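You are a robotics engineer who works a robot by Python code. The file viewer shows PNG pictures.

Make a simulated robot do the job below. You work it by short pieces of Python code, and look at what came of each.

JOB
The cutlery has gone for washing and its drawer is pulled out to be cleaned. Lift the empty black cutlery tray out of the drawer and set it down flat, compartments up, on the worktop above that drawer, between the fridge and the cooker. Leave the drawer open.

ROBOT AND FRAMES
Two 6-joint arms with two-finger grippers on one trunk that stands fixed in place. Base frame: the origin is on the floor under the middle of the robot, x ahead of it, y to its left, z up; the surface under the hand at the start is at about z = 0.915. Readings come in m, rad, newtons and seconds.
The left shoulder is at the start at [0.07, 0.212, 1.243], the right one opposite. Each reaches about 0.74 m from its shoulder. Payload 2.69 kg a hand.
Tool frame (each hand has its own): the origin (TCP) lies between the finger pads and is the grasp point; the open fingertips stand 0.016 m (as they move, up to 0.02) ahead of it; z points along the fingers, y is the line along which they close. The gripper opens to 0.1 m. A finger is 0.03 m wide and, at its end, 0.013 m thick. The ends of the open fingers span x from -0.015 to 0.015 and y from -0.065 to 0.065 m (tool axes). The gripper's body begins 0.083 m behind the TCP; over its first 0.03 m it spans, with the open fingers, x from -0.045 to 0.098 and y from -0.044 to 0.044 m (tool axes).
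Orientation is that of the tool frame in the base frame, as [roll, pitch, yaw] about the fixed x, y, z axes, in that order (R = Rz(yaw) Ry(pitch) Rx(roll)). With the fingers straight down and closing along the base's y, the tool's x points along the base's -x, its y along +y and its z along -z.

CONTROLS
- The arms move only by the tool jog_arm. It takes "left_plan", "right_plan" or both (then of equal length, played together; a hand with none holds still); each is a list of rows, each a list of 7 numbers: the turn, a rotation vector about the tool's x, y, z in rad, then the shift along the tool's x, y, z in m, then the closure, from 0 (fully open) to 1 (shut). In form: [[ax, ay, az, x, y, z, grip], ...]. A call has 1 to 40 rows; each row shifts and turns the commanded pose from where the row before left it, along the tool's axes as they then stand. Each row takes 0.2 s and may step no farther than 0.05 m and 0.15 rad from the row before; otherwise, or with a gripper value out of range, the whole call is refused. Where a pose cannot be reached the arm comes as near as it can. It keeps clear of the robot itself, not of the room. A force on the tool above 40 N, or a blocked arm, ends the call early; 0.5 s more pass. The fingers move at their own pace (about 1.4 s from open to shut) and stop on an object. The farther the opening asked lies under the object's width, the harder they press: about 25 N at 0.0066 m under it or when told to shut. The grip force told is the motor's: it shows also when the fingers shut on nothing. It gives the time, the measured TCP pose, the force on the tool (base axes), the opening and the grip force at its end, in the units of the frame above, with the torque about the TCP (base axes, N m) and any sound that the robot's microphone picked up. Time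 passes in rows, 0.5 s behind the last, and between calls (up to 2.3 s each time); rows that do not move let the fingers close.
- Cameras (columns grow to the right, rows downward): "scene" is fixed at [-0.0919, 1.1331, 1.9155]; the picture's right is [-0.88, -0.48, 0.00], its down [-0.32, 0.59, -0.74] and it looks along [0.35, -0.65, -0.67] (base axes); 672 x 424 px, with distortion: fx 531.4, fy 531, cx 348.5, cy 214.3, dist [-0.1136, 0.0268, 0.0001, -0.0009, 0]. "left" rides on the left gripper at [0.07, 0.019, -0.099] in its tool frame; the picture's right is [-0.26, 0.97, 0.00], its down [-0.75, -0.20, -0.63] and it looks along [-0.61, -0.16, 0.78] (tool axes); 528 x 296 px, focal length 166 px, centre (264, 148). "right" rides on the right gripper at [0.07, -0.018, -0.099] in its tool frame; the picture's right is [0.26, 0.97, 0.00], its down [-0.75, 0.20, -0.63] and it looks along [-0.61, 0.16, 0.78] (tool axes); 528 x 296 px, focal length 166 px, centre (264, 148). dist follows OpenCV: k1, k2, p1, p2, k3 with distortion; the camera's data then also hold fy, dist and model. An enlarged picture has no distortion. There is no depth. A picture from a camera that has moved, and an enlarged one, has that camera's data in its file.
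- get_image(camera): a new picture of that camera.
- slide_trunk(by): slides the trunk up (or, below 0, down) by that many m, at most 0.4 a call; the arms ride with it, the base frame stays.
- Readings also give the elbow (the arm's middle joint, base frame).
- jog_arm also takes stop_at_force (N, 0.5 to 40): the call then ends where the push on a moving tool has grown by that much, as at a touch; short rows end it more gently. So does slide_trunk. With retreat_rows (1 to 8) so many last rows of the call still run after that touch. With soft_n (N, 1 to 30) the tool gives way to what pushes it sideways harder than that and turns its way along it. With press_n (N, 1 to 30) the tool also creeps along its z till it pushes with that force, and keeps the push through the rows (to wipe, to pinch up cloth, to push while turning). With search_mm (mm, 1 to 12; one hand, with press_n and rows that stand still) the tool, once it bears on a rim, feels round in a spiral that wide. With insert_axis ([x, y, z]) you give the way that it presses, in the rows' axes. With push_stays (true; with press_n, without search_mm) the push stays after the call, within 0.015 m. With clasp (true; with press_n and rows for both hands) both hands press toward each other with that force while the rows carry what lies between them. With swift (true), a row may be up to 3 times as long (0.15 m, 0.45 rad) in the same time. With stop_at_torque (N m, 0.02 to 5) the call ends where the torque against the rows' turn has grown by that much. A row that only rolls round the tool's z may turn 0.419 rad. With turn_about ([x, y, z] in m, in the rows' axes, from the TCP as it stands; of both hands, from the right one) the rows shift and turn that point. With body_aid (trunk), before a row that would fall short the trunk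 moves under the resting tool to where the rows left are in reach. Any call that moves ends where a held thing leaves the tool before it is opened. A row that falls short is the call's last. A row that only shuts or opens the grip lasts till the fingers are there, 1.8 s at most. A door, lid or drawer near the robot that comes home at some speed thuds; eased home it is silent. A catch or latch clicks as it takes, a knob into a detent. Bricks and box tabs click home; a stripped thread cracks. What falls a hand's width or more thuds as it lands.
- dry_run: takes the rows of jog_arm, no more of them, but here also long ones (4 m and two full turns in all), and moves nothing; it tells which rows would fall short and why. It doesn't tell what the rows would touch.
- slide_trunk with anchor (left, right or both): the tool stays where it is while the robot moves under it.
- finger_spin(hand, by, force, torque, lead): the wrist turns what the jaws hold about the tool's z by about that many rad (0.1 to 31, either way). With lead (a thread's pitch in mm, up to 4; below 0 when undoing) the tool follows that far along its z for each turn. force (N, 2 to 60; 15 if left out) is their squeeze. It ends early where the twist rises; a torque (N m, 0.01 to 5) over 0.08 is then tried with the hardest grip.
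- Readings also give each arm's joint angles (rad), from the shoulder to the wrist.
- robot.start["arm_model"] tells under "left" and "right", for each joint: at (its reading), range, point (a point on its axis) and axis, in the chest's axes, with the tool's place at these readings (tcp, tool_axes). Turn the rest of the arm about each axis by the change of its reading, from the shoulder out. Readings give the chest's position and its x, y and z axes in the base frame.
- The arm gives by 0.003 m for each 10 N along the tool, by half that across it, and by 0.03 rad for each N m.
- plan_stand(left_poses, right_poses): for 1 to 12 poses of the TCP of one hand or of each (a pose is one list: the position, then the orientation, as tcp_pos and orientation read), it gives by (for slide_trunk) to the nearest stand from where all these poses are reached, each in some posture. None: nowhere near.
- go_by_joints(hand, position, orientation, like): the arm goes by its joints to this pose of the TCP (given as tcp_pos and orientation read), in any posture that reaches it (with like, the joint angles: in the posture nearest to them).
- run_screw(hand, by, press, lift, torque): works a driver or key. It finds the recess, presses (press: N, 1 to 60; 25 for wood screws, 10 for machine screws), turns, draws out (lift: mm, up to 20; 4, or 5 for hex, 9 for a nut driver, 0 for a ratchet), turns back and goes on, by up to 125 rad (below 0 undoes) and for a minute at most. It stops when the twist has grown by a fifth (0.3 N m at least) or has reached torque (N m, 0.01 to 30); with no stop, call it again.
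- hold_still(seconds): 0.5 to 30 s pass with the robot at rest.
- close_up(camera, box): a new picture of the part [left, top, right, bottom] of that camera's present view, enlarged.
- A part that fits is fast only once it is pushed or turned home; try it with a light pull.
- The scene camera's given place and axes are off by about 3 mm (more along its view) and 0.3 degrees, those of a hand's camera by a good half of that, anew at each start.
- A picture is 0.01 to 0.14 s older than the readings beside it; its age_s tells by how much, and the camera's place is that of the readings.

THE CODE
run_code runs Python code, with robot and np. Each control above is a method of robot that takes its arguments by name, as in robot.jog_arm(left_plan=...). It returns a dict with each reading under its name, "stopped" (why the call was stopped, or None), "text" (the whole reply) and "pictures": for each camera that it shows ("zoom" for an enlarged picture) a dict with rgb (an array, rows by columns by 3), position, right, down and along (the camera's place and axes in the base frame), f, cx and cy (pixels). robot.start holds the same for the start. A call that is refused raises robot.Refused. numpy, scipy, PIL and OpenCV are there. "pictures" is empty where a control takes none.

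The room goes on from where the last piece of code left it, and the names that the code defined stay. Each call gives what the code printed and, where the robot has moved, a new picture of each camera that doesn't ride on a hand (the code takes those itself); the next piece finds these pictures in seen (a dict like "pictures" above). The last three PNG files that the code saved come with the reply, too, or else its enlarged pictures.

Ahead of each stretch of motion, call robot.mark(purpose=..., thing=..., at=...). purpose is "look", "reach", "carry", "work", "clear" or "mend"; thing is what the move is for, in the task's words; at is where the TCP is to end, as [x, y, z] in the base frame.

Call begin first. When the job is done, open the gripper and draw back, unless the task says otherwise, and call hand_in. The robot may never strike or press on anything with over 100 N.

Request:
begin()

```text
The code runs in /workdir/runs/start0.
time: 0.0
left_tcp_pos: [0.2633, 0.2743, 1.1504]
left_orientation: [3.141, -0.001, 3.141]
left_ft_force: [-0.3, 0.0, 0.1]
left_wrist_torque: [0.01, 0.02, -0.02]
left_opening: 0.1001
left_grasp_force: 0.0
left_joint angles: [0.024, 2.33, 0.0, 2.278, -0.93, 1.127, -2.587]
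left_elbow: [0.0967, 0.4231, 1.443]
right_tcp_pos: [0.5214, 0.0757, 1.1003]
right_orientation: [3.141, 0.001, 3.142]
right_ft_force: [-0.1, 0.1, -0.1]
right_wrist_torque: [-0.03, -0.02, 0.02]
right_opening: 0.0995
right_grasp_force: 0.1
right_joint angles: [1.55, -0.129, 0.0, 0.524, -2.861, 1.934, -2.594]
right_elbow: [0.3504, -0.0857, 1.2462]
trunk travel left (down, up): [-0.801, 0.139]
chest position: [-0.0004, -0.0006, 1.243]
chest axes: [[1.0, -0.0002, -0.0001], [0.0002, 1.0, -0.0002], [0.0001, 0.0002, 1.0]]
at 0 s; pictures: scene
```

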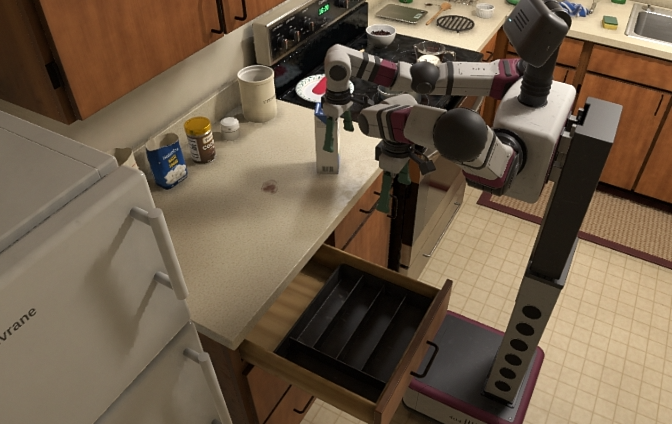

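```python
from PIL import Image
import json
print({k:v for k,v in robot.start.items() if k not in('pictures',)})
def save(p,n,s=1):
    im=Image.fromarray(p['rgb'])
    if s!=1: im=im.resize((int(im.width*s),int(im.height*s)),Image.LANCZOS)
    im.save(n)
z=robot.close_up(camera='scene',box=[230,230,470,424]); z1=z['pictures']['zoom']; print({k:v for k,v in z1.items() if k!='rgb'}, z1['rgb'].shape)
save(z1,'z1.png',1.5)
L=robot.get_image(camera='left')['pictures']['left']; save(L,'l.png',2)
Rr=robot.get_image(camera='right')['pictures']['right']; save(Rr,'r.png',2)
print({k:v for k,v in L.items() if k!='rgb'})
```

```text
{'stopped': None, 'text': 'time: 0.0\nleft_tcp_pos: [0.2633, 0.2743, 1.1504]\nleft_orientation: [3.141, -0.001, 3.141]\nleft_ft_force: [-0.3, 0.0, 0.1]\nleft_wrist_torque: [0.01, 0.02, -0.02]\nleft_opening: 0.1001\nleft_grasp_force: 0.0\nleft_joint angles: [0.024, 2.33, 0.0, 2.278, -0.93, 1.127, -2.587]\nleft_elbow: [0.0967, 0.4231, 1.443]\nright_tcp_pos: [0.5214, 0.0757, 1.1003]\nright_orientation: [3.141, 0.001, 3.142]\nright_ft_force: [-0.1, 0.1, -0.1]\nright_wrist_torque: [-0.03, -0.02, 0.02]\nright_opening: 0.0995\nright_grasp_force: 0.1\nright_joint angles: [1.55, -0.129, 0.0, 0.524, -2.861, 1.934, -2.594]\nright_elbow: [0.3504, -0.0857, 1.2462]\ntrunk travel left (down, up): [-0.801, 0.139]\nchest position: [-0.0004, -0.0006, 1.243]\nchest axes: [[1.0, -0.0002, -0.0001], [0.0002, 1.0, -0.0002], [0.0001, 0.0002, 1.0]]', 'time': 0.0, 'left_tcp_pos': [0.2633, 0.2743, 1.1504], 'left_orientation': [3.141, -0.001, 3.141], 'left_ft_force': [-0.3, 0.0, 0.1], 'left_wrist_torque': [0.01, 0.02, -0.02], 'left_opening': 0.1001, 'left_grasp_force': 0.0, 'left_joint angles': [0.024, 2.33, 0.0, 2.278, -0.93, 1.127, -2.587], 'left_elbow': [0.0967, 0.4231, 1.443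], 'right_tcp_pos': [0.5214, 0.0757, 1.1003], 'right_orientation': [3.141, 0.001, 3.142], 'right_ft_force': [-0.1, 0.1, -0.1], 'right_wrist_torque': [-0.03, -0.02, 0.02], 'right_opening': 0.0995, 'right_grasp_force': 0.1, 'right_joint angles': [1.55, -0.129, 0.0, 0.524, -2.861, 1.934, -2.594], 'right_elbow': [0.3504, -0.0857, 1.2462], 'trunk travel left (down, up)': [-0.801, 0.139], 'chest position': [-0.0004, -0.0006, 1.243], 'chest axes': [[1.0, -0.0002, -0.0001], [0.0002, 1.0, -0.0002], [0.0001, 0.0002, 1.0]], 'arm_model': {'left': {'at': [0.02531, 2.33054, 0.0, 2.27731, -0.93078, 1.12713, -2.58623], 'range': [[-1.15192, 2.96706], [-0.40143, 2.56563], [0.0, 0.0], [0.03491, 2.51327], [-2.86234, 2.86234], [-2.00713, 2.00713], [-3.00197, 3.00197]], 'point': [[0.0698, 0.1478, 0.0001], [0.0703, 0.212, 0.0001], [0.0693, 0.2746, 0.0595], [0.0946, 0.4203, 0.1989], [0.17, 0.3995, 0.1815], [0.2629, 0.2749, 0.1129], [0.2629, 0.2749, 0.0579]], 'axis': [[0.0, -0.9553, -0.2957], [0.9997, -0.0075, 0.0243], [0.0, 0.0, 0.0], [0.0228, 0.6888, -0.7246], [-0.7677, 0.4763, 0.4287], [0.5272, 0.8497, 0.0], [-0.0005, 0.0003, 1.0]], 'slides': [False, False, False, False, False, False, False], 'tcp': [0.263, 0.2749, -0.0921], 'tool_axes': [[-1.0, 0.0, -0.0005], [0.0, 1.0, -0.0003], [0.0005, -0.0003, -1.0]]}, 'right': {'at': [1.54915, -0.12933, 0.0, 0.52395, -2.86007, 1.93365, -2.59304], 'range': [[-1.15192, 2.96706], [-0.40143, 2.56563], [0.0, 0.0], [0.03491, 2.51327], [-2.86234, 2.86234], [-2.00713, 2.00713], [-3.00197, 3.00197]], 'point': [[0.0698, -0.1482, 0.0], [0.0888, -0.207, 0.0178], [0.1672, -0.1732, 0.0056], [0.3509, -0.0861, 0.0033], [0.423, -0.0511, 0.0054], [0.521, 0.0754, 0.0622], [0.521, 0.0754, 0.0072]], 'axis': [[0.0, -0.9554, 0.2954], [-0.0215, -0.2953, -0.9552], [0.0, 0.0, 0.0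], [0.4161, -0.8713, 0.26], [0.7979, 0.487, 0.3553], [-0.5209, 0.8536, -0.0003], [0.0005, -0.0001, -1.0]], 'slides': [False, False, False, False, False, False, False], 'tcp': [0.5211, 0.0754, -0.1428], 'tool_axes': [[-1.0, 0.0005, -0.0005], [0.0005, 1.0, -0.0001], [0.0005, -0.0001, -1.0]]}}}
{'position': array([-0.0919,  1.1331,  1.9155]), 'right': array([-0.8779, -0.4788,  0.    ]), 'down': array([-0.3218,  0.5901, -0.7404]), 'along': array([ 0.3545, -0.65  , -0.6722]), 'f': 1126.6, 'cx': 332.2, 'cy': -33.5, 'age_s': 0.049} (422, 672, 3)
{'position': array([0.194 , 0.2948, 1.2493]), 'right': array([2.592e-01, 9.658e-01, 2.000e-04]), 'down': array([ 0.7496, -0.2013,  0.6306]), 'along': array([ 0.6091, -0.1633, -0.7761]), 'f': 166.4, 'cx': 264.0, 'cy': 148.0, 'age_s': 0.044}
at 0 s; pictures: z1.png, l.png, r.png
```

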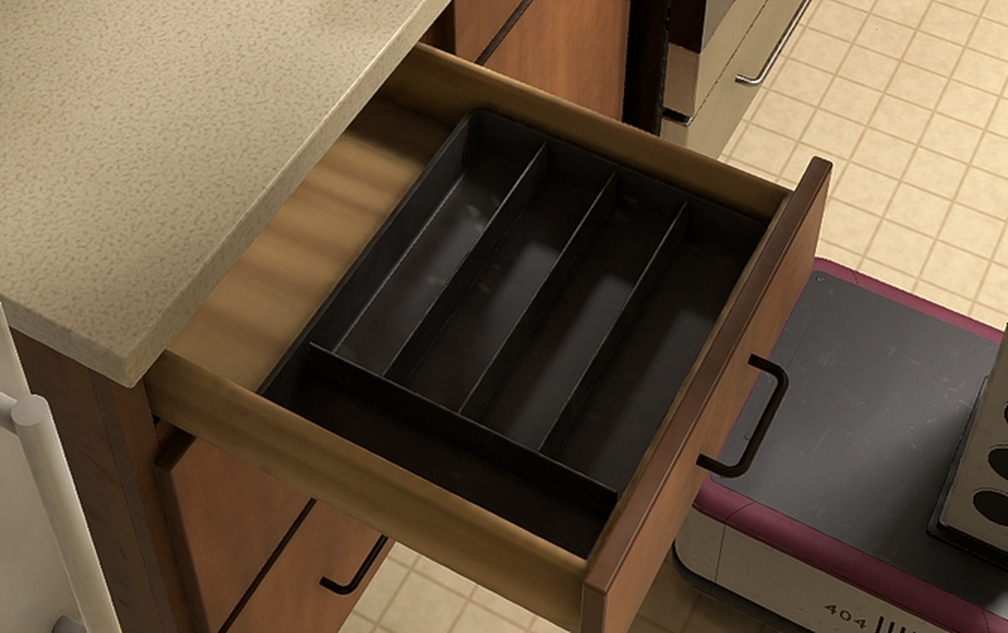

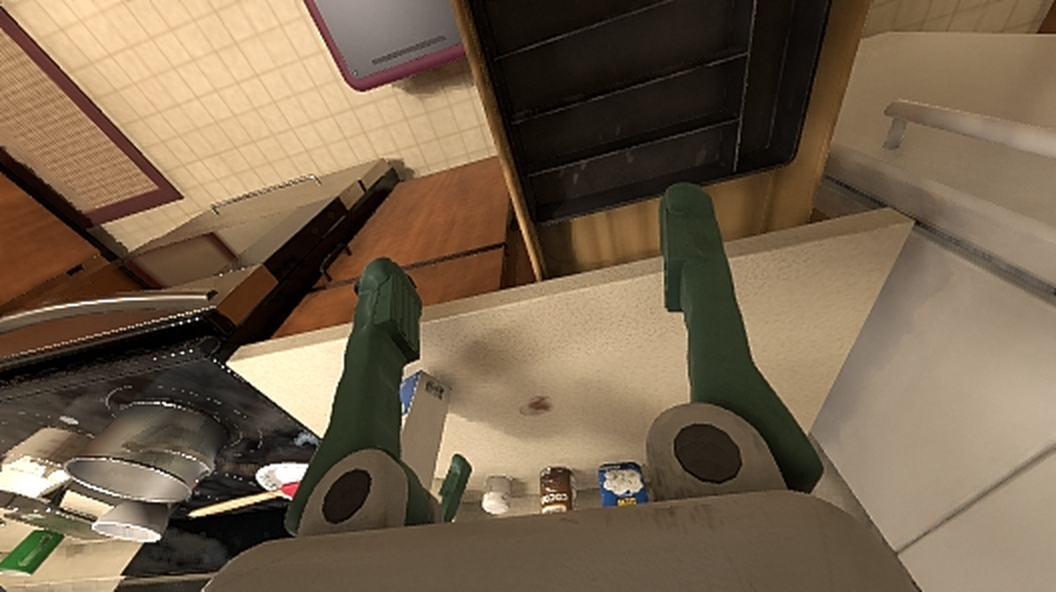

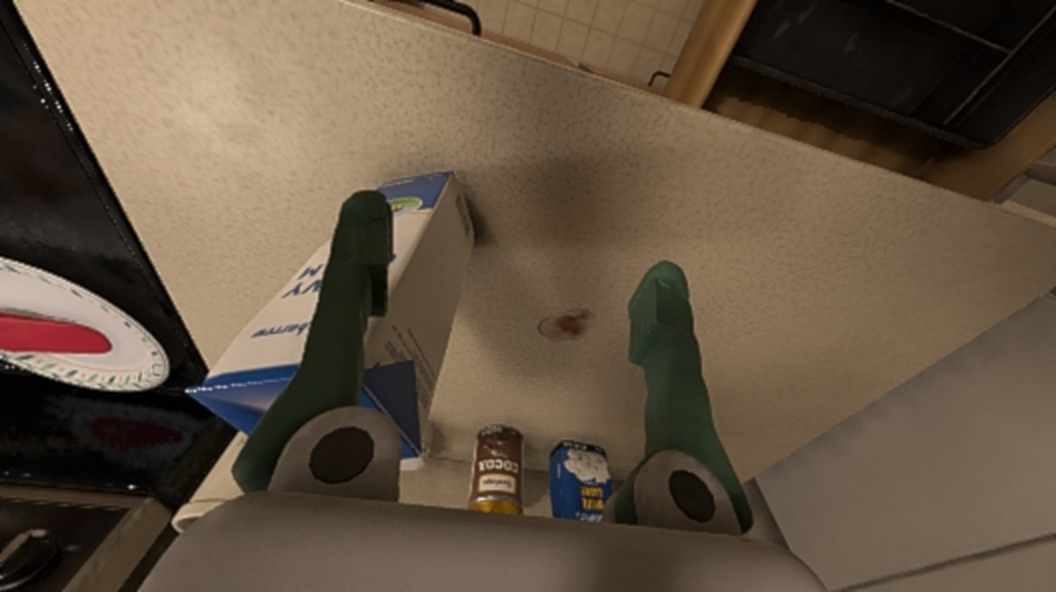

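```python
import cv2
from scipy.spatial.transform import Rotation as Rot
def ray(p,u,v,s=1):
    u=(u+0.5)/s-0.5 if s!=1 else u; v=(v+0.5)/s-0.5 if s!=1 else v
    if p.get('dist') is not None:
        K=np.array([[p['f'],0,p['cx']],[0,p.get('fy',p['f']),p['cy']],[0,0,1]])
        x,y=cv2.undistortPoints(np.array([[[u,v]]],float),K,np.array(p['dist']))[0,0]
    else: x,y=(u-p['cx'])/p['f'],(v-p['cy'])/p['f']
    d=np.array(p['along'])+x*np.array(p['right'])+y*np.array(p['down'])
    return np.array(p['position']),d/np.linalg.norm(d)
def onz(p,u,v,z,s=1):
    o,d=ray(p,u,v,s); return o+d*(z-o[2])/d[2]
def tri(*rs):
    A=np.zeros((3,3));b=np.zeros(3)
    for o,d in rs:
        M=np.eye(3)-np.outer(d,d);A+=M;b+=M@o
    x=np.linalg.solve(A,b)
    return x.round(4),[round(float(np.linalg.norm(np.cross(x-o,d))),4) for o,d in rs]
def proj(p,X,s=1):
    q=np.array(X)-p['position']; x,y=q@p['right']/(q@p['along']),q@p['down']/(q@p['along'])
    if p.get('dist') is not None:
        k1,k2,p1,p2,k3=p['dist']; r2=x*x+y*y; k=1+k1*r2+k2*r2*r2+k3*r2**3
        x,y=x*k+2*p1*x*y+p2*(r2+2*x*x), y*k+p1*(r2+2*y*y)+2*p2*x*y
    return np.array([(p['cx']+p['f']*x+.5)*s-.5,(p['cy']+p.get('fy',p['f'])*y+.5)*s-.5])
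def bright(p,n,s=1,g=0.5):
    a=(255*(p['rgb']/255.)**g).astype(np.uint8); save({'rgb':a},n,s)
S=robot.get_image(camera='scene')['pictures']['scene']
print({k:v for k,v in S.items() if k!='rgb'})
zl=robot.close_up(camera='left',box=[210,0,470,146])['pictures']['zoom']; print(zl['rgb'].shape,{k:v for k,v in zl.items() if k!='rgb'})
bright(zl,'zl.png',2,0.55)
z2=robot.close_up(camera='scene',box=[260,250,460,410])['pictures']['zoom'];print(z2['rgb'].shape); bright(z2,'z2.png',2,0.55)
z3=robot.close_up(camera='scene',box=[90,50,440,360])['pictures']['zoom'];print(z3['rgb'].shape); save(z3,'z3.png',2)
```

```text
{'position': array([-0.0919,  1.1331,  1.9155]), 'right': array([-0.8779, -0.4788,  0.    ]), 'down': array([-0.3218,  0.5901, -0.7404]), 'along': array([ 0.3545, -0.65  , -0.6722]), 'f': 531.4, 'cx': 348.5, 'cy': 214.3, 'fy': 531.0, 'dist': array([-1.136e-01,  2.680e-02,  1.000e-04, -9.000e-04,  0.000e+00]), 'model': 'radial', 'age_s': 0.049}
(296, 528, 3) {'position': array([0.194 , 0.2948, 1.2493]), 'right': array([2.592e-01, 9.658e-01, 2.000e-04]), 'down': array([ 0.7496, -0.2013,  0.6306]), 'along': array([ 0.6091, -0.1633, -0.7761]), 'f': 337.4, 'cx': 109.9, 'cy': 300.1, 'age_s': 0.044}
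(422, 672, 3)
(422, 672, 3)
at 0 s; pictures: zl.png, z2.png, z3.png
```

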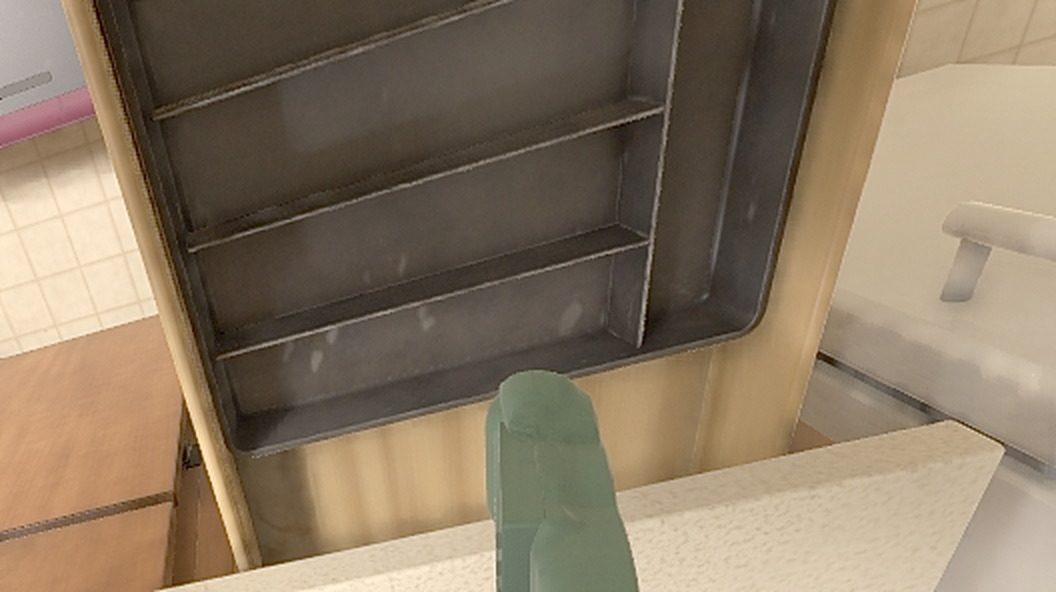

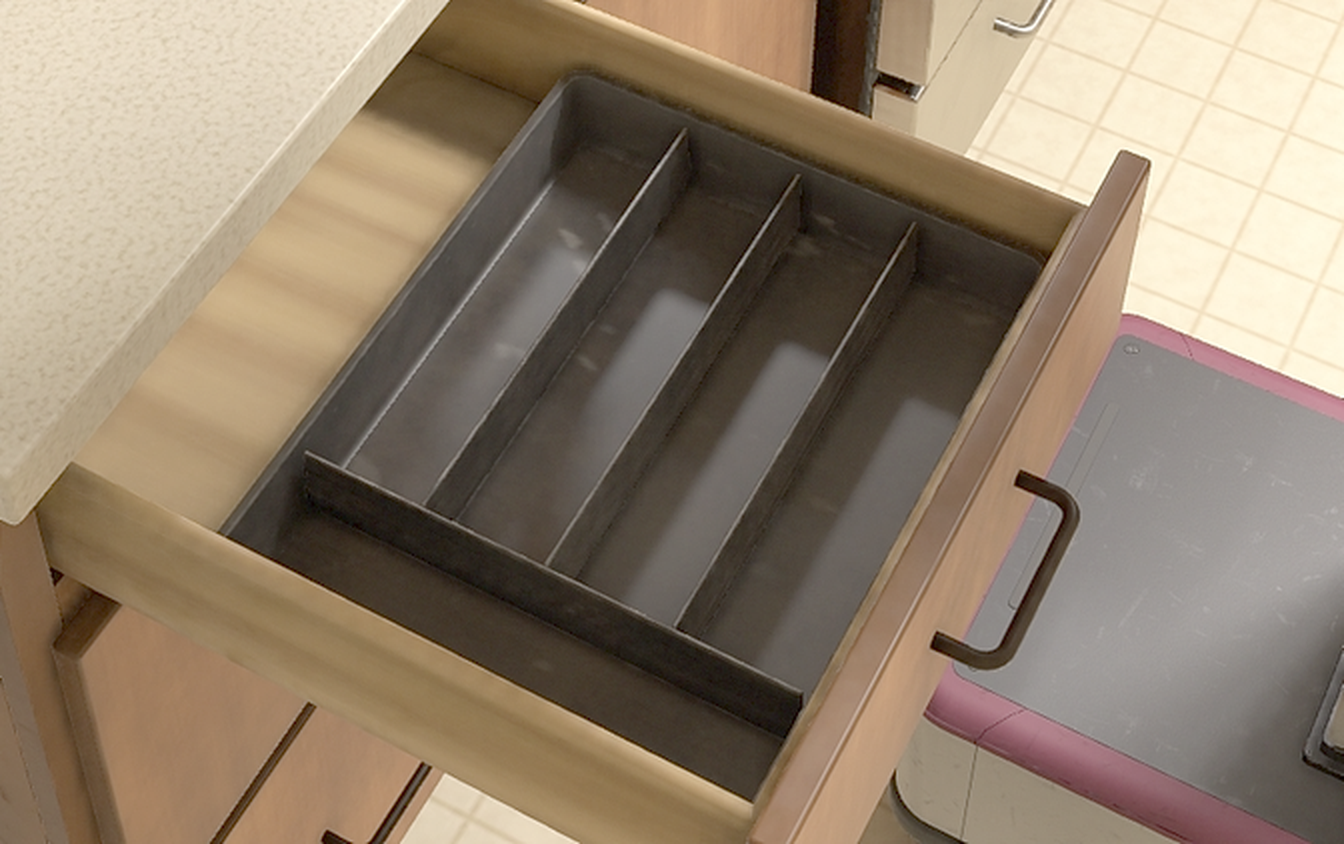

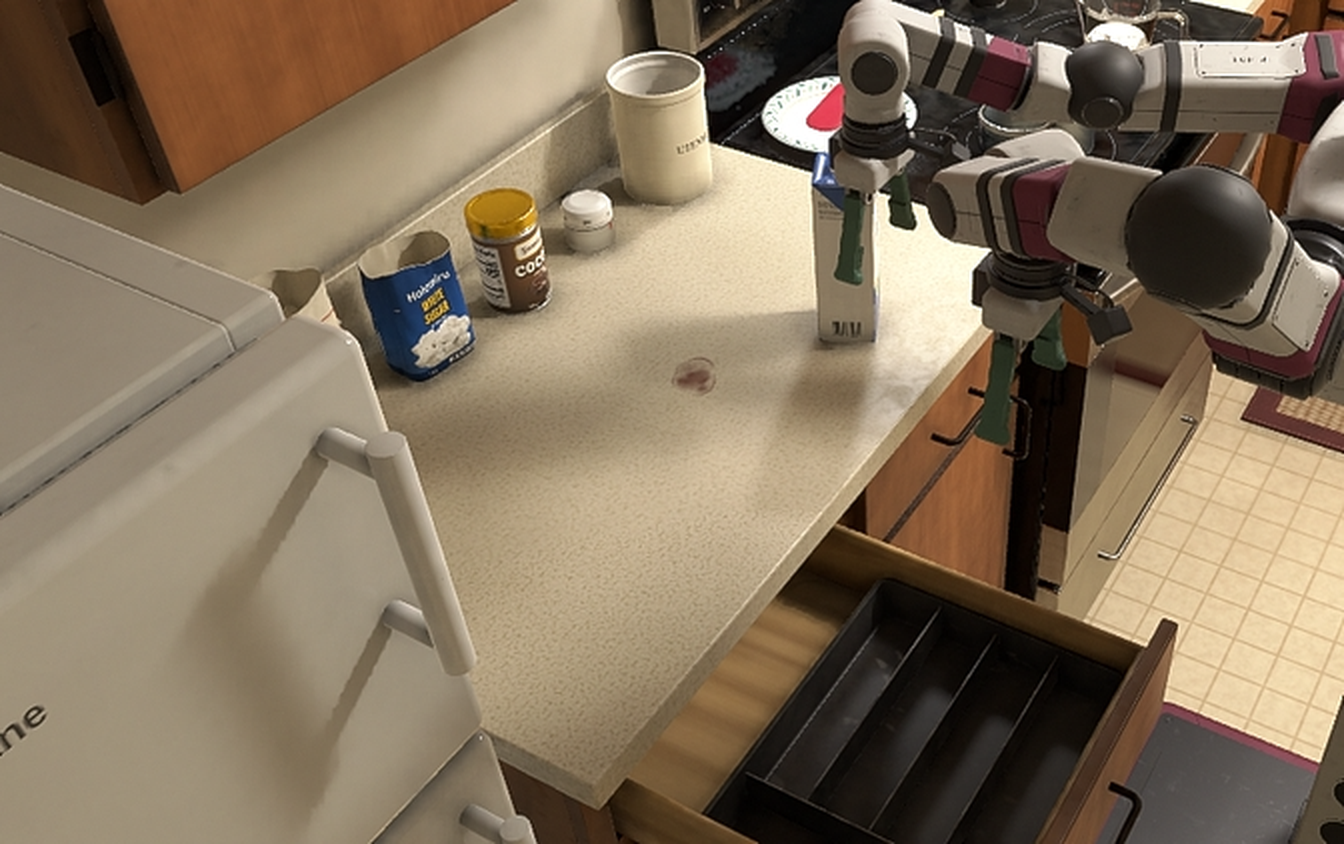

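```python
for n,a,b in [('D1r',(217,356),(685,130)),('D2r',(189,248),(798,176)),('D3r',(156,117),(915,224)),('crossfar',(640,346),(306,453)),('farRcorner',(240,453),(570,74))]:
    print(n,tri(ray(zl,*a,2),ray(z2,*b,2)))
print('counter corner',tri(ray(zl,1004,446,2),ray(z3,597,783,2)))
print('counter corner low',tri(ray(zl,953,421,2),ray(z3,598,808,2)))
print('stain',tri(ray(L,537,405,2),ray(z3,694,376,2),ray(Rr,567,324,2)))
for uv in [(597,783),(985,320),(800,545),(490,738),(820,342),(876,342),(420,382),(475,350),(525,312),(380,400),(715,145)]: print(uv,onz(z3,*uv,0.915,2).round(3))
```

```text
D1r (array([0.3444, 0.2518, 0.7949]), [0.0015, 0.0015])
D2r (array([0.2767, 0.2522, 0.7951]), [0.0017, 0.0017])
D3r (array([0.2092, 0.253 , 0.7952]), [0.0023, 0.0023])
crossfar (array([0.4101, 0.524 , 0.796 ]), [0.0016, 0.0016])
farRcorner (array([0.4157, 0.2501, 0.8002]), [0.0006, 0.0006])
counter corner (array([0.4605, 0.6578, 0.9165]), [0.0003, 0.0003])
counter corner low (array([0.4633, 0.6609, 0.8812]), [0.0001, 0.0001])
stain (array([0.7033, 0.1709, 0.9124]), [0.0031, 0.0019, 0.0016])
(597, 783) [0.461 0.657 0.915]
(985, 320) [ 0.458 -0.081  0.915]
(800, 545) [0.457 0.339 0.915]
(490, 738) [0.571 0.665 0.915]
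(820, 342) [0.608 0.049 0.915]
(876, 342) [0.551 0.018 0.915]
(420, 382) [0.966 0.327 0.915]
(475, 350) [0.951 0.253 0.915]
(525, 312) [0.948 0.168 0.915]
(380, 400) [0.982 0.372 0.915]
(715, 145) [ 0.969 -0.265  0.915]
at 0 s; pictures: none, as the robot has not moved
```

```python
for n,uv in [('D1c',(648,241)),('D2c',(663,110)),('D2mid',(430,178)),('D3 top',(512,0)),('cross top',(682,0)),('D1r',(217,356)),('D2r',(189,248)),('D3r',(156,117))]: print(n,onz(zl,*uv,0.795,2).round(4))
for n,uv in [('rim farL',(755,332)),('rimL',(795,170)),('rimL',(836,0)),('rim far',(650,358)),('rim far',(400,420)),('rimR',(102,0)),('rimR',(190,300))]: print(n,onz(zl,*uv,0.80,2).round(4))
print('scene')
for n,uv in [('D1c',(423,505)),('D2c',(547,564)),('D3c',(676,627)),('cross near',(802,695))]: print(n,onz(z2,*uv,0.795,2).round(4))
for n,uv in [('near R corner',(1044,260)),('farwall',(220,530)),('farwall',(400,288)),('Rwall',(800,158))]: print(n,onz(z2,*uv,0.80,2).round(4))
print('floor marks',tri(ray(zl,318,358,2),ray(z2,570,240,2)),tri(ray(zl,569,318,2),ray(z2,368,470,2)),tri(ray(zl,427,320,2),ray(z2,505,350,2)),tri(ray(zl,403,263,2),ray(z2,587,363,2)))
for zz in (0.82,0.83,0.84,0.85,0.86,0.87):
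    print(zz,'Lside scene',onz(z2,400,625,zz,2).round(3),'Lside left',onz(zl,870,170,zz,2).round(3),'Rside',onz(z2,800,90,zz,2).round(3),onz(zl,150,280,zz,2).round(3),'front',onz(z2,1120,152,zz,2).round(3),onz(z2,1150,160,zz,2).round(3),onz(z2,752,825,zz,2).round(3))
zf=robot.close_up(camera='left',box=[380,0,528,200])['pictures']['zoom']; bright(zf,'zf.png',2,0.8)
zs=robot.close_up(camera='scene',box=[0,130,300,424])['pictures']['zoom']; bright(zs,'zs.png',2,0.8)
```

```text
D1c [0.3467 0.522  0.795 ]
D2c [0.2801 0.5217 0.795 ]
D2mid [0.2794 0.3968 0.795 ]
D3 top [0.2123 0.442  0.795 ]
cross top [0.2345 0.5247 0.795 ]
D1r [0.3459 0.2518 0.795 ]
D2r [0.2783 0.2525 0.795 ]
D3r [0.2114 0.2537 0.795 ]
rim farL [0.4197 0.5932 0.8   ]
rimL [0.328  0.5951 0.8   ]
rimL [0.2539 0.5962 0.8   ]
rim far [0.4201 0.5296 0.8   ]
rim far [0.421  0.3651 0.8   ]
rimR [0.1592 0.2433 0.8   ]
rimR [0.306  0.2451 0.8   ]
scene
D1c [0.3435 0.5218 0.795 ]
D2c [0.2757 0.5215 0.795 ]
D3c [0.2073 0.5219 0.795 ]
cross near [0.1416 0.5251 0.795 ]
near R corner [0.1378 0.246  0.8   ]
farwall [0.4184 0.5821 0.8   ]
farwall [0.4194 0.4201 0.8   ]
Rwall [0.2779 0.2442 0.8   ]
floor marks (array([0.3786, 0.3189, 0.754 ]), [0.0015, 0.0015]) (array([0.3964, 0.4947, 0.7537]), [0.0018, 0.0018]) (array([0.3728, 0.398 , 0.753 ]), [0.0012, 0.0012]) (array([0.3311, 0.385 , 0.7532]), [0.001, 0.001])
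0.82 Lside scene [0.31  0.594 0.82 ] Lside left [0.333 0.621 0.82 ] Rside [0.292 0.217 0.82 ] [0.284 0.228 0.82 ] front [0.126 0.176 0.82 ] [0.11  0.174 0.82 ] [0.129 0.603 0.82 ]
0.83 Lside scene [0.306 0.599 0.83 ] Lside left [0.329 0.613 0.83 ] Rside [0.288 0.225 0.83 ] [0.282 0.229 0.83 ] front [0.124 0.185 0.83 ] [0.108 0.182 0.83 ] [0.127 0.608 0.83 ]
0.84 Lside scene [0.303 0.604 0.84 ] Lside left [0.326 0.606 0.84 ] Rside [0.285 0.234 0.84 ] [0.28  0.231 0.84 ] front [0.122 0.193 0.84 ] [0.106 0.191 0.84 ] [0.125 0.613 0.84 ]
0.85 Lside scene [0.299 0.609 0.85 ] Lside left [0.323 0.598 0.85 ] Rside [0.281 0.242 0.85 ] [0.278 0.232 0.85 ] front [0.12  0.202 0.85 ] [0.104 0.2   0.85 ] [0.123 0.618 0.85 ]
0.86 Lside scene [0.295 0.614 0.86 ] Lside left [0.32 0.59 0.86] Rside [0.278 0.25  0.86 ] [0.276 0.234 0.86 ] front [0.118 0.211 0.86 ] [0.102 0.209 0.86 ] [0.121 0.623 0.86 ]
0.87 Lside scene [0.292 0.619 0.87 ] Lside left [0.316 0.583 0.87 ] Rside [0.274 0.259 0.87 ] [0.274 0.235 0.87 ] front [0.116 0.22  0.87 ] [0.101 0.217 0.87 ] [0.119 0.628 0.87 ]
at 0 s; pictures: zf.png, zs.png
```

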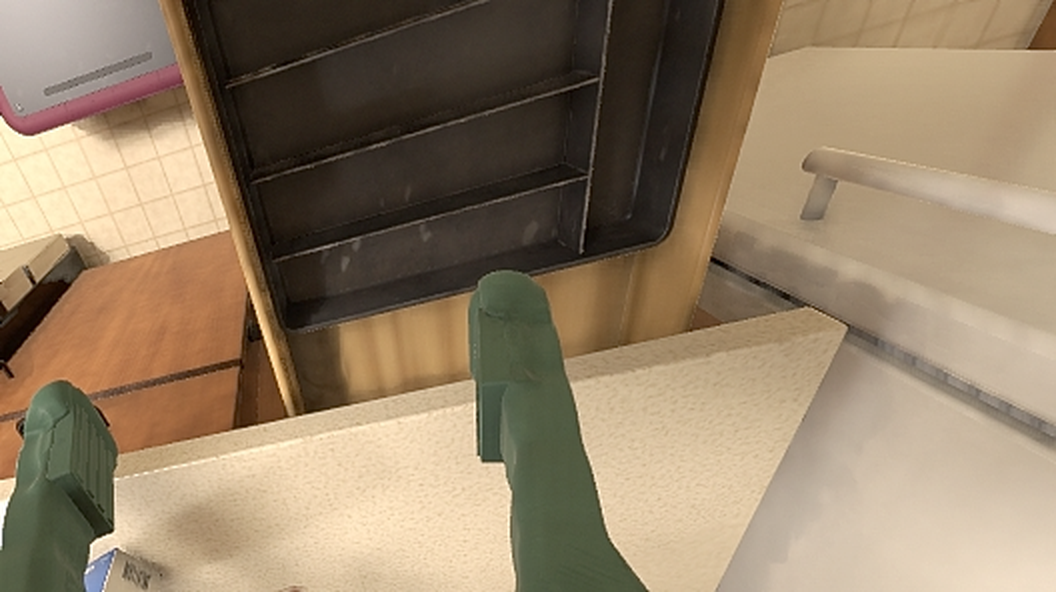

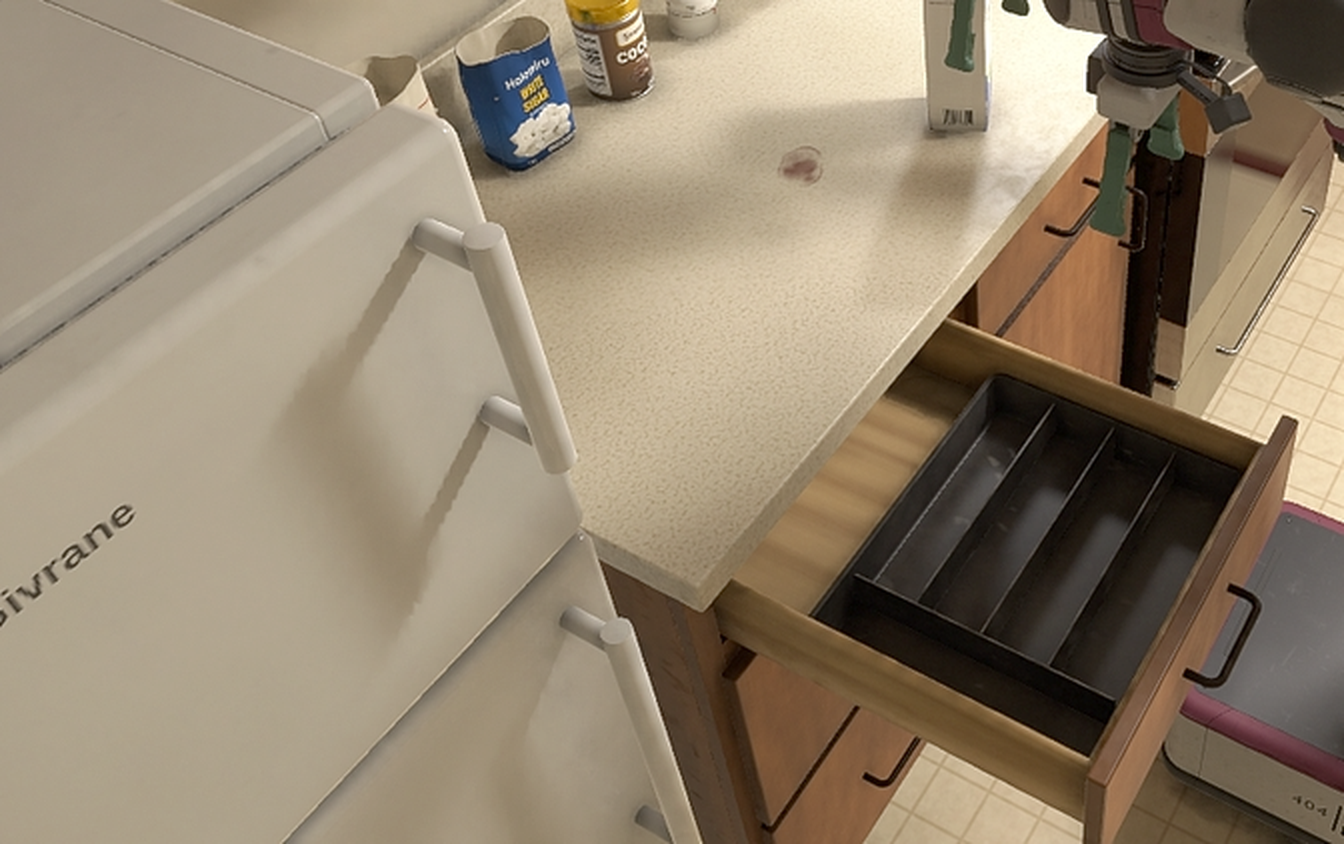

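```python
print('fridge handle low top',tri(ray(zs,617,630,2),ray(L,1056,140,2)))
for zz in (0.0,0.05,0.1): print(onz(zf,805,48,zz,2).round(3))
def Rgrip(az,tilt):
    # tool x azimuth az (deg); tilt>0: fingers lean toward the azimuth (camera on top)
    a=np.radians(az);t=np.radians(tilt)
    h=np.array([np.cos(a),np.sin(a),0]);u=np.array([0,0,1.])
    z=-u*np.cos(t)+h*np.sin(t); x=h*np.cos(t)+u*np.sin(t)
    return np.column_stack([x,np.cross(z,x),z])
def eul(R): return Rot.from_matrix(R).as_euler('xyz').tolist()
AM=robot.start['arm_model']['left']
def fk(q,chest=np.array([-0.0004,-0.0006,1.243])):
    R=np.eye(3);t=np.zeros(3);pts=[]
    for i in range(7):
        p=np.array(AM['point'][i]);a=np.array(AM['axis'][i]);pts.append(R@p+t+chest)
        if np.linalg.norm(a)<.5: continue
        Ri=Rot.from_rotvec(a/np.linalg.norm(a)*(q[i]-AM['at'][i])).as_matrix()
        t=t+R@(p-Ri@p);R=R@Ri
    return R@np.array(AM['tcp'])+t+chest,R@np.array(AM['tool_axes']).T,np.array(pts)
from scipy.optimize import least_squares
idx=[0,1,3,4,5,6];lo=np.array(AM['range'])[idx,0];hi=np.array(AM['range'])[idx,1]
def ik(p,R,q0):
    def f(x):
        q=np.zeros(7);q[idx]=x;pp,RR,_=fk(q)
        return np.r_[pp-p,0.2*Rot.from_matrix(RR@R.T).as_rotvec()]
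    r=least_squares(f,np.clip(np.array(q0)[idx],lo+1e-4,hi-1e-4),bounds=(lo,hi));q=np.zeros(7);q[idx]=r.x
    return q,np.linalg.norm(r.fun)
q0=np.array(robot.start['left_joint angles']);p0=np.array(robot.start['left_tcp_pos']);R0=Rot.from_euler('xyz',robot.start['left_orientation']).as_matrix()
def track(W,n=8):
    q=q0.copy()
    for a,b in zip(W[:-1],W[1:]):
        a=np.array(a,float);b=np.array(b,float);em=0;dm=0
        for s in np.linspace(0,1,n+1)[1:]:
            w=a+(b-a)*s;qn,e=ik(w[:3],Rgrip(w[3],w[4]),q);em=max(em,e);dm=max(dm,np.abs(qn-q).max());q=qn
        P=fk(q)[2]
        print('  ',b,q.round(2),'err',round(em,4),'dq',round(dm,2),'elbow',P[3].round(2),'wrist',P[5].round(2))
st=[*p0,180,0]
print('A: +90,+90');track([st,[.278,.42,.86,270,38],[.278,.42,.781,270,38],[.288,.42,.98,270,38],[.66,.41,.98,360,38],[.66,.41,.946,360,38]])
print('B: -90,-90');track([st,[.278,.42,.86,90,38],[.278,.42,.781,90,38],[.288,.42,.98,90,38],[.66,.41,.98,0,38],[.66,.41,.946,0,38]])
print('C: D3');track([st,[.21,.42,.86,270,-15],[.21,.42,.781,270,-15],[.22,.42,.98,270,-15],[.555,.40,.98,270,-15],[.555,.40,.946,270,-15]])
print(robot.plan_stand(left_poses=[[.278,.42,.78,*eul(Rgrip(270,0))],[.625,.40,.945,*eul(Rgrip(270,0))]])['text'])
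```

```text
fridge handle low top (array([0.4327, 0.743 , 0.9401]), [0.0393, 0.0393])
[0.482 1.309 0.   ]
[0.47  1.268 0.05 ]
[0.459 1.227 0.1  ]
A: +90,+90
   [  0.278   0.42    0.86  270.     38.   ] [-1.15  1.94  0.    1.81 -0.27  0.54 -2.56] err 0.1017 dq 0.35 elbow [0.08 0.49 1.32] wrist [0.22 0.5  1.13]
   [  0.278   0.42    0.781 270.     38.   ] [-1.15  1.81  0.    1.84 -0.49  0.44 -2.46] err 0.1681 dq 0.03 elbow [0.05 0.49 1.31] wrist [0.19 0.49 1.11]
   [  0.288   0.42    0.98  270.     38.   ] [-1.15  2.11  0.    1.6  -0.03  0.94 -2.64] err 0.1473 dq 0.11 elbow [0.13 0.47 1.34] wrist [0.28 0.53 1.16]
   [  0.66   0.41   0.98 360.    38.  ] [-1.03  2.57  0.    1.59  1.07  0.41 -1.79] err 0.1723 dq 0.39 elbow [0.23 0.4  1.39] wrist [0.4  0.48 1.24]
   [  0.66    0.41    0.946 360.     38.   ] [-1.08  2.57  0.    1.6   1.14  0.44 -1.88] err 0.1911 dq 0.01 elbow [0.23 0.4  1.38] wrist [0.4  0.49 1.22]
B: -90,-90
   [ 0.278  0.42   0.86  90.    38.   ] [-1.13  2.57  0.    2.11 -2.51  0.42 -3.  ] err 0.1255 dq 0.28 elbow [0.23 0.4  1.37] wrist [0.21 0.41 1.13]
   [ 0.278  0.42   0.781 90.    38.   ] [-1.15  2.57  0.    2.07 -2.51  0.33 -3.  ] err 0.1828 dq 0.03 elbow [0.23 0.4  1.37] wrist [0.21 0.41 1.13]
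   [ 0.288  0.42   0.98  90.    38.   ] [-0.87  2.57  0.    2.35 -2.4   0.76 -3.  ] err 0.1633 dq 0.07 elbow [0.21 0.39 1.41] wrist [0.21 0.35 1.17]
   [ 0.66  0.41  0.98  0.   38.  ] [-0.64  2.57  0.    1.74 -2.86 -0.14 -3.  ] err 0.3109 dq 0.24 elbow [0.19 0.38 1.44] wrist [0.34 0.45 1.26]
   [ 0.66   0.41   0.946  0.    38.   ] [-0.67  2.57  0.    1.76 -2.86 -0.12 -3.  ] err 0.3258 dq 0.0 elbow [0.19 0.38 1.43] wrist [0.34 0.45 1.25]
C: D3
   [ 2.1e-01  4.2e-01  8.6e-01  2.7e+02 -1.5e+01] [-0.43  1.13  0.    2.07 -2.37  1.48 -1.22] err 0.0052 dq 0.36 elbow [0.01 0.47 1.13] wrist [0.21 0.37 1.06]
   [ 2.10e-01  4.20e-01  7.81e-01  2.70e+02 -1.50e+01] [-0.4   0.83  0.    1.84 -2.61  1.4  -1.44] err 0.0 dq 0.04 elbow [-0.01  0.42  1.06] wrist [0.21 0.37 0.98]
   [ 2.2e-01  4.2e-01  9.8e-01  2.7e+02 -1.5e+01] [-0.64  2.04  0.    2.21 -1.84  0.96 -0.8 ] err 0.0035 dq 0.36 elbow [0.11 0.47 1.35] wrist [0.22 0.36 1.18]
   [  0.555   0.4     0.98  270.    -15.   ] [-1.02  2.57  0.    1.66  0.09  0.19 -2.47] err 0.1333 dq 0.41 elbow [0.22 0.4  1.39] wrist [0.39 0.42 1.21]
   [  0.555   0.4     0.946 270.    -15.   ] [-1.06  2.57  0.    1.71  0.19  0.12 -2.57] err 0.1452 dq 0.02 elbow [0.23 0.4  1.38] wrist [0.38 0.42 1.2 ]
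by: None
at 0 s; pictures: scene
```

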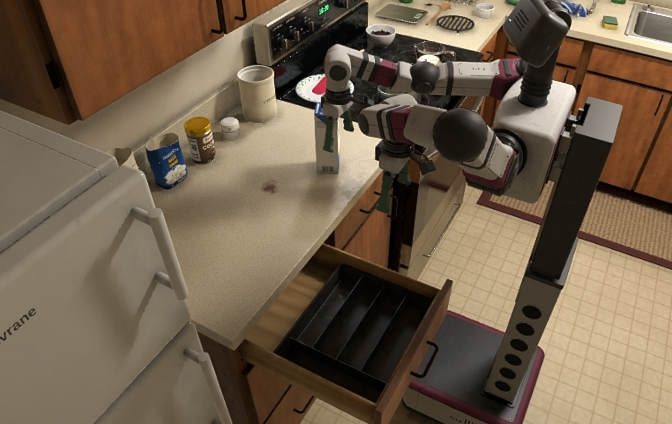

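```python
np.set_printoptions(suppress=True,linewidth=200)
PT=np.array(AM['point']);AX=np.array(AM['axis']);AT=np.array(AM['at']);TC=np.array(AM['tcp']);TA=np.array(AM['tool_axes']).T
KK=[]
for a in AX:
    n=np.linalg.norm(a);a=a/n if n>.5 else a
    KK.append(np.array([[0,-a[2],a[1]],[a[2],0,-a[0]],[-a[1],a[0],0]]))
def fk(q,h=1.243,jac=False):
    chest=np.array([-0.0004,-0.0006,h]);R=np.eye(3);t=np.zeros(3);pts=[];ax=[]
    for i in range(7):
        pts.append(R@PT[i]+t+chest);ax.append(R@AX[i])
        if i==2: continue
        d=q[i]-AT[i];K=KK[i];Ri=np.eye(3)+np.sin(d)*K+(1-np.cos(d))*K@K
        t=t+R@(PT[i]-Ri@PT[i]);R=R@Ri
    out=(R@TC+t+chest,R@TA,np.array(pts))
    return out+(np.array(ax),) if jac else out
def ik(p,R,q0,h=1.243,it=60,lim=True):
    q=np.array(q0,float)
    for k in range(it):
        pp,RR,P,A=fk(q,h,True)
        e=np.r_[p-pp,0.2*cv2.Rodrigues(R@RR.T)[0].ravel()]
        if np.linalg.norm(e)<2e-5:break
        J=np.vstack([np.cross(A[idx],pp-P[idx]).T,0.2*A[idx].T])
        dq=J.T@np.linalg.solve(J@J.T+(1e-5+0.02*e@e)*np.eye(6),e);m=np.abs(dq).max()
        q[idx]+=dq*min(1,0.4/m)
        if lim:q[idx]=np.clip(q[idx],lo,hi)
    return q,np.linalg.norm(e)
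rng=np.random.default_rng(0)
def allik(p,R,h=1.243,n=40):
    out=[]
    for k in range(n):
        q=np.zeros(7);q[idx]=rng.uniform(lo,hi);q,e=ik(np.array(p),R,q,h)
        if e<5e-4 and not any(np.abs(q-o).max()<.1 for o in out):out.append(q)
    return out
for w in [[*p0,180,0],[.278,.42,.781,270,38],[.278,.42,.781,90,38],[.278,.42,.781,270,-22],[.288,.42,.98,270,38],[.288,.42,.98,90,38],[.66,.41,.946,0,38],[.21,.42,.781,270,-15],[.21,.42,.781,90,15],[.555,.40,.946,270,-15],[.555,.40,.946,90,15]]:
    print(w)
    for q in allik(w[:3],Rgrip(*w[3:])): print('    ',q.round(2),fk(q)[2][3].round(2))
```

```text
[np.float64(0.2633), np.float64(0.2743), np.float64(1.1504), 180, 0]
     [ 0.02  2.34  0.    2.28 -0.93  1.12 -2.59] [0.09 0.42 1.44]
[0.278, 0.42, 0.781, 270, 38]
     [ 0.03  0.84  0.    0.66 -1.63  1.53 -2.45] [0.11 0.43 1.05]
     [-0.04  0.84  0.    1.24  1.51 -1.53  1.21] [0.09 0.43 1.05]
[0.278, 0.42, 0.781, 90, 38]
     [-0.17  0.09  0.    1.64 -0.58 -1.47 -1.55] [0.05 0.24 0.96]
[0.278, 0.42, 0.781, 270, -22]
     [-0.18  0.26  0.    1.8  -0.13 -1.62  1.56] [0.04 0.28 0.96]
     [-0.18  0.68  0.    1.75 -2.85  1.57 -1.5 ] [0.05 0.39 1.02]
[0.288, 0.42, 0.98, 270, 38]
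     [-0.3   1.59  0.    1.77  2.23 -1.28  1.48] [0.07 0.5  1.24]
     [-0.23  1.34  0.    1.33 -1.11  1.55 -1.98] [0.06 0.49 1.18]
[0.288, 0.42, 0.98, 90, 38]
[0.66, 0.41, 0.946, 0, 38]
     [ 0.85  0.69  0.    0.49 -2.3   0.89 -0.51] [0.3  0.36 1.13]
[0.21, 0.42, 0.781, 270, -15]
     [-0.4   0.83  0.    1.84 -2.61  1.4  -1.44] [-0.01  0.42  1.06]
     [-0.41  0.36  0.    2.    0.1  -1.59  1.6 ] [-0.03  0.31  0.99]
[0.21, 0.42, 0.781, 90, 15]
     [-0.41  0.36  0.    2.    0.1  -1.59 -1.54] [-0.03  0.31  0.99]
     [-0.4   0.83  0.    1.84 -2.61  1.4   1.7 ] [-0.01  0.42  1.06]
[0.555, 0.4, 0.946, 270, -15]
     [ 0.88  0.4   0.    0.89  0.1  -1.78  1.52] [0.32 0.28 1.1 ]
[0.555, 0.4, 0.946, 90, 15]
     [ 0.88  0.4   0.    0.89  0.1  -1.78 -1.62] [0.32 0.28 1.1 ]
at 0 s; pictures: none, as the robot has not moved
```

```python
def det(q,h=1.243):
    pp,RR,P,A=fk(q,h,True);J=np.vstack([np.cross(A[idx],pp-P[idx]).T,0.2*A[idx].T])
    return np.sign(np.linalg.det(J))*np.linalg.svd(J)[1][-1]
def track(W,q,n=4,h=1.243):
    q=np.array(q,float)
    for a,b in zip(W[:-1],W[1:]):
        a=np.array(a,float);b=np.array(b,float)
        for s in np.linspace(0,1,n+1)[1:]:
            w=a+(b-a)*s;q,e=ik(w[:3],Rgrip(w[3],w[4]),q,h);P=fk(q,h)[2]
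            print('  ',w.round(3),q.round(2),'err',round(e,4),'sv',round(det(q),3),'el',P[3].round(2),'wr',P[5].round(2))
    return q
print(det(q0))
qp=[0.03,0.84,0,0.66,-1.63,1.53,-2.45]
track([[.278,.42,.781,270,40],[.288,.42,.985,270,40],[.655,.405,.985,360,40],[.655,.405,.946,360,40]],qp,6)
qa,e=ik(np.array([.278,.42,.90]),Rgrip(270,40),qp);print(qa.round(2),e)
for s in np.linspace(0,1,9):
    q=q0+(qa-q0)*s;p,R,P=fk(q);print(p.round(3),R[:,2].round(2),R[:,0].round(2),round(det(q),3),P[3].round(2),P[5].round(2))
# fridge
print('handle top post',tri(ray(zs,567,618,2),ray(zf,812,218,2)))
for yy in (0.68,0.70,0.72,0.75,0.8):
    for nm,(p,uv) in {'doorcorner':(zs,(583,535)),'handle':(zs,(617,630)),'Ldooredge':(zf,(900,280)),'Lhandle':(zf,(1000,205)),'Lgasket':(zf,(950,375))}.items():
        o,d=ray(p,*uv,2);print(nm,(o+d*(yy-o[1])/d[1]).round(3),end=' ')
    print()
```

```text
0.042730146481175374
   [  0.28    0.42    0.815 270.     40.   ] [-0.01  0.9   0.    0.79 -1.55  1.58 -2.36] err 0.0 sv -0.055 el [0.09 0.44 1.06] wr [0.28 0.55 0.97]
   [  0.281   0.42    0.849 270.     40.   ] [-0.07  0.97  0.    0.94 -1.47  1.6  -2.25] err 0.0 sv -0.062 el [0.08 0.45 1.08] wr [0.28 0.55 1.01]
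   [  0.283   0.42    0.883 270.     40.   ] [-0.11  1.05  0.    1.06 -1.38  1.61 -2.16] err 0.0 sv -0.064 el [0.07 0.46 1.1 ] wr [0.28 0.55 1.04]
   [  0.285   0.42    0.917 270.     40.   ] [-0.15  1.14  0.    1.16 -1.29  1.6  -2.09] err 0.0 sv -0.064 el [0.07 0.47 1.12] wr [0.28 0.55 1.07]
   [  0.286   0.42    0.951 270.     40.   ] [-0.18  1.23  0.    1.24 -1.19  1.59 -2.03] err 0.0 sv -0.06 el [0.06 0.48 1.15] wr [0.29 0.55 1.11]
   [  0.288   0.42    0.985 270.     40.   ] [-0.22  1.34  0.    1.31 -1.08  1.58 -1.99] err 0.0 sv -0.052 el [0.06 0.49 1.17] wr [0.29 0.55 1.14]
   [  0.349   0.418   0.985 285.     40.   ] [-0.06  1.25  0.    1.25 -1.16  1.49 -1.72] err 0.0 sv -0.059 el [0.09 0.48 1.15] wr [0.32 0.54 1.14]
   [  0.41    0.415   0.985 300.     40.   ] [ 0.08  1.16  0.    1.21 -1.28  1.38 -1.45] err 0.0 sv -0.065 el [0.11 0.47 1.13] wr [0.34 0.53 1.14]
   [  0.472   0.412   0.985 315.     40.   ] [ 0.23  1.08  0.    1.17 -1.47  1.27 -1.16] err 0.0 sv -0.07 el [0.15 0.46 1.12] wr [0.38 0.51 1.14]
   [  0.533   0.41    0.985 330.     40.   ] [ 0.38  0.98  0.    1.11 -1.72  1.18 -0.87] err 0.0 sv -0.071 el [0.19 0.44 1.11] wr [0.42 0.48 1.14]
   [  0.594   0.408   0.985 345.     40.   ] [ 0.56  0.86  0.    0.99 -2.02  1.11 -0.59] err 0.0 sv -0.066 el [0.23 0.41 1.11] wr [0.47 0.44 1.14]
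   [  0.655   0.405   0.985 360.     40.   ] [ 0.79  0.74  0.    0.75 -2.33  1.01 -0.35] err 0.0 sv -0.055 el [0.29 0.37 1.13] wr [0.52 0.41 1.14]
   [  0.655   0.405   0.978 360.     40.   ] [ 0.78  0.73  0.    0.74 -2.33  0.99 -0.36] err 0.0 sv -0.053 el [0.29 0.37 1.13] wr [0.52 0.41 1.14]
   [  0.655   0.405   0.972 360.     40.   ] [ 0.78  0.72  0.    0.72 -2.32  0.97 -0.37] err 0.0 sv -0.052 el [0.29 0.37 1.12] wr [0.52 0.41 1.13]
   [  0.655   0.405   0.966 360.     40.   ] [ 0.78  0.71  0.    0.7  -2.32  0.96 -0.39] err 0.0 sv -0.051 el [0.29 0.37 1.12] wr [0.52 0.41 1.12]
   [  0.655   0.405   0.959 360.     40.   ] [ 0.77  0.71  0.    0.68 -2.31  0.93 -0.4 ] err 0.0 sv -0.049 el [0.29 0.37 1.12] wr [0.52 0.41 1.12]
   [  0.655   0.405   0.952 360.     40.   ] [ 0.77  0.7   0.    0.65 -2.31  0.91 -0.42] err 0.0 sv -0.047 el [0.29 0.37 1.12] wr [0.52 0.41 1.11]
   [  0.655   0.405   0.946 360.     40.   ] [ 0.77  0.69  0.    0.63 -2.3   0.89 -0.44] err 0.0 sv -0.045 el [0.29 0.37 1.12] wr [0.52 0.41 1.1 ]
[-0.16  1.1   0.    1.13 -1.32  1.59 -2.13] 3.2401378078955516e-08
[0.262 0.274 1.151] [-0. -0. -1.] [-1.  0.  0.] 0.043 [0.09 0.42 1.44] [0.26 0.27 1.36]
[0.294 0.295 1.148] [ 0.04 -0.09 -1.  ] [-0.99 -0.15 -0.03] 0.034 [0.1  0.45 1.41] [0.29 0.31 1.35]
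[0.319 0.321 1.138] [ 0.08 -0.16 -0.98] [-0.95 -0.32 -0.02] 0.021 [0.1  0.47 1.37] [0.3  0.35 1.34]
[0.336 0.35  1.12 ] [ 0.09 -0.24 -0.97] [-0.87 -0.49  0.04] 0.005 [0.1  0.49 1.33] [0.32 0.4  1.32]
[0.344 0.379 1.091] [ 0.1  -0.31 -0.95] [-0.76 -0.64  0.13] -0.013 [0.09 0.5  1.28] [0.32 0.44 1.28]
[0.343 0.405 1.052] [ 0.09 -0.38 -0.92] [-0.61 -0.75  0.25] -0.031 [0.09 0.5  1.24] [0.32 0.48 1.24]
[0.331 0.422 1.006] [ 0.07 -0.46 -0.88] [-0.43 -0.81  0.39] -0.048 [0.08 0.5  1.19] [0.32 0.52 1.19]
[0.309 0.428 0.954] [ 0.04 -0.55 -0.83] [-0.22 -0.82  0.53] -0.06 [0.07 0.49 1.15] [0.3  0.54 1.12]
[0.278 0.42  0.9  ] [ 0.   -0.64 -0.77] [-0.   -0.77  0.64] -0.065 [0.06 0.47 1.11] [0.28 0.55 1.06]
handle top post (array([0.4941, 0.7147, 0.8394]), [0.0753, 0.0753])
doorcorner [0.558 0.68  0.945] handle [0.555 0.68  0.808] Ldooredge [0.432 0.68  0.915] Lhandle [0.375 0.68  0.943] Lgasket [0.476 0.68  0.971] 
doorcorner [0.53  0.7   0.988] handle [0.527 0.7   0.857] Ldooredge [0.445 0.7   0.897] Lhandle [0.384 0.7   0.928] Lgasket [0.49  0.7   0.956] 
doorcorner [0.501 0.72  1.031] handle [0.498 0.72  0.906] Ldooredge [0.457 0.72  0.88 ] Lhandle [0.394 0.72  0.912] Lgasket [0.505 0.72  0.942] 
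doorcorner [0.458 0.75  1.095] handle [0.455 0.75  0.979] Ldooredge [0.475 0.75  0.854] Lhandle [0.408 0.75  0.888] Lgasket [0.527 0.75  0.92 ] 
doorcorner [0.386 0.8   1.202] handle [0.384 0.8   1.101] Ldooredge [0.506 0.8   0.81 ] Lhandle [0.431 0.8   0.848] Lgasket [0.564 0.8   0.884]
at 0 s; pictures: none, as the robot has not moved
```

```python
robot.mark(purpose='reach',thing='black cutlery tray',at=[0.278,0.42,0.781])
r=robot.go_by_joints(hand='left',position=[.278,.42,.89],orientation=eul(Rgrip(270,40)),like=qa.tolist())
print(r['text'])
L2=robot.get_image(camera='left')['pictures']['left'];bright(L2,'l2.png',2.5,0.6)
```

```text
time: 2.7
left_tcp_pos: [0.2776, 0.4185, 0.8893]
left_orientation: [3.135, -0.699, -1.566]
left_ft_force: [0.1, -0.2, 0.4]
left_wrist_torque: [0.03, 0.02, 0.0]
left_opening: 0.1001
left_grasp_force: 0.2
left_joint angles: [-0.148, 1.077, 0.0, 1.11, -1.349, 1.592, -2.142]
left_elbow: [0.0632, 0.4677, 1.1049]
right_tcp_pos: [0.5217, 0.0759, 1.1001]
right_orientation: [3.141, 0.001, 3.14]
right_ft_force: [0.5, -0.3, 0.2]
right_wrist_torque: [0.02, 0.02, 0.0]
right_opening: 0.0995
right_grasp_force: 0.0
right_joint angles: [1.552, -0.129, 0.0, 0.52, -2.859, 1.932, -2.594]
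right_elbow: [0.3528, -0.0845, 1.2453]
trunk travel left (down, up): [-0.801, 0.139]
chest position: [-0.0003, -0.0005, 1.2429]
chest axes: [[1.0, 0.0, -0.0003], [0.0, 1.0, -0.0003], [0.0003, 0.0003, 1.0]]
at 3 s; pictures: scene, l2.png
```

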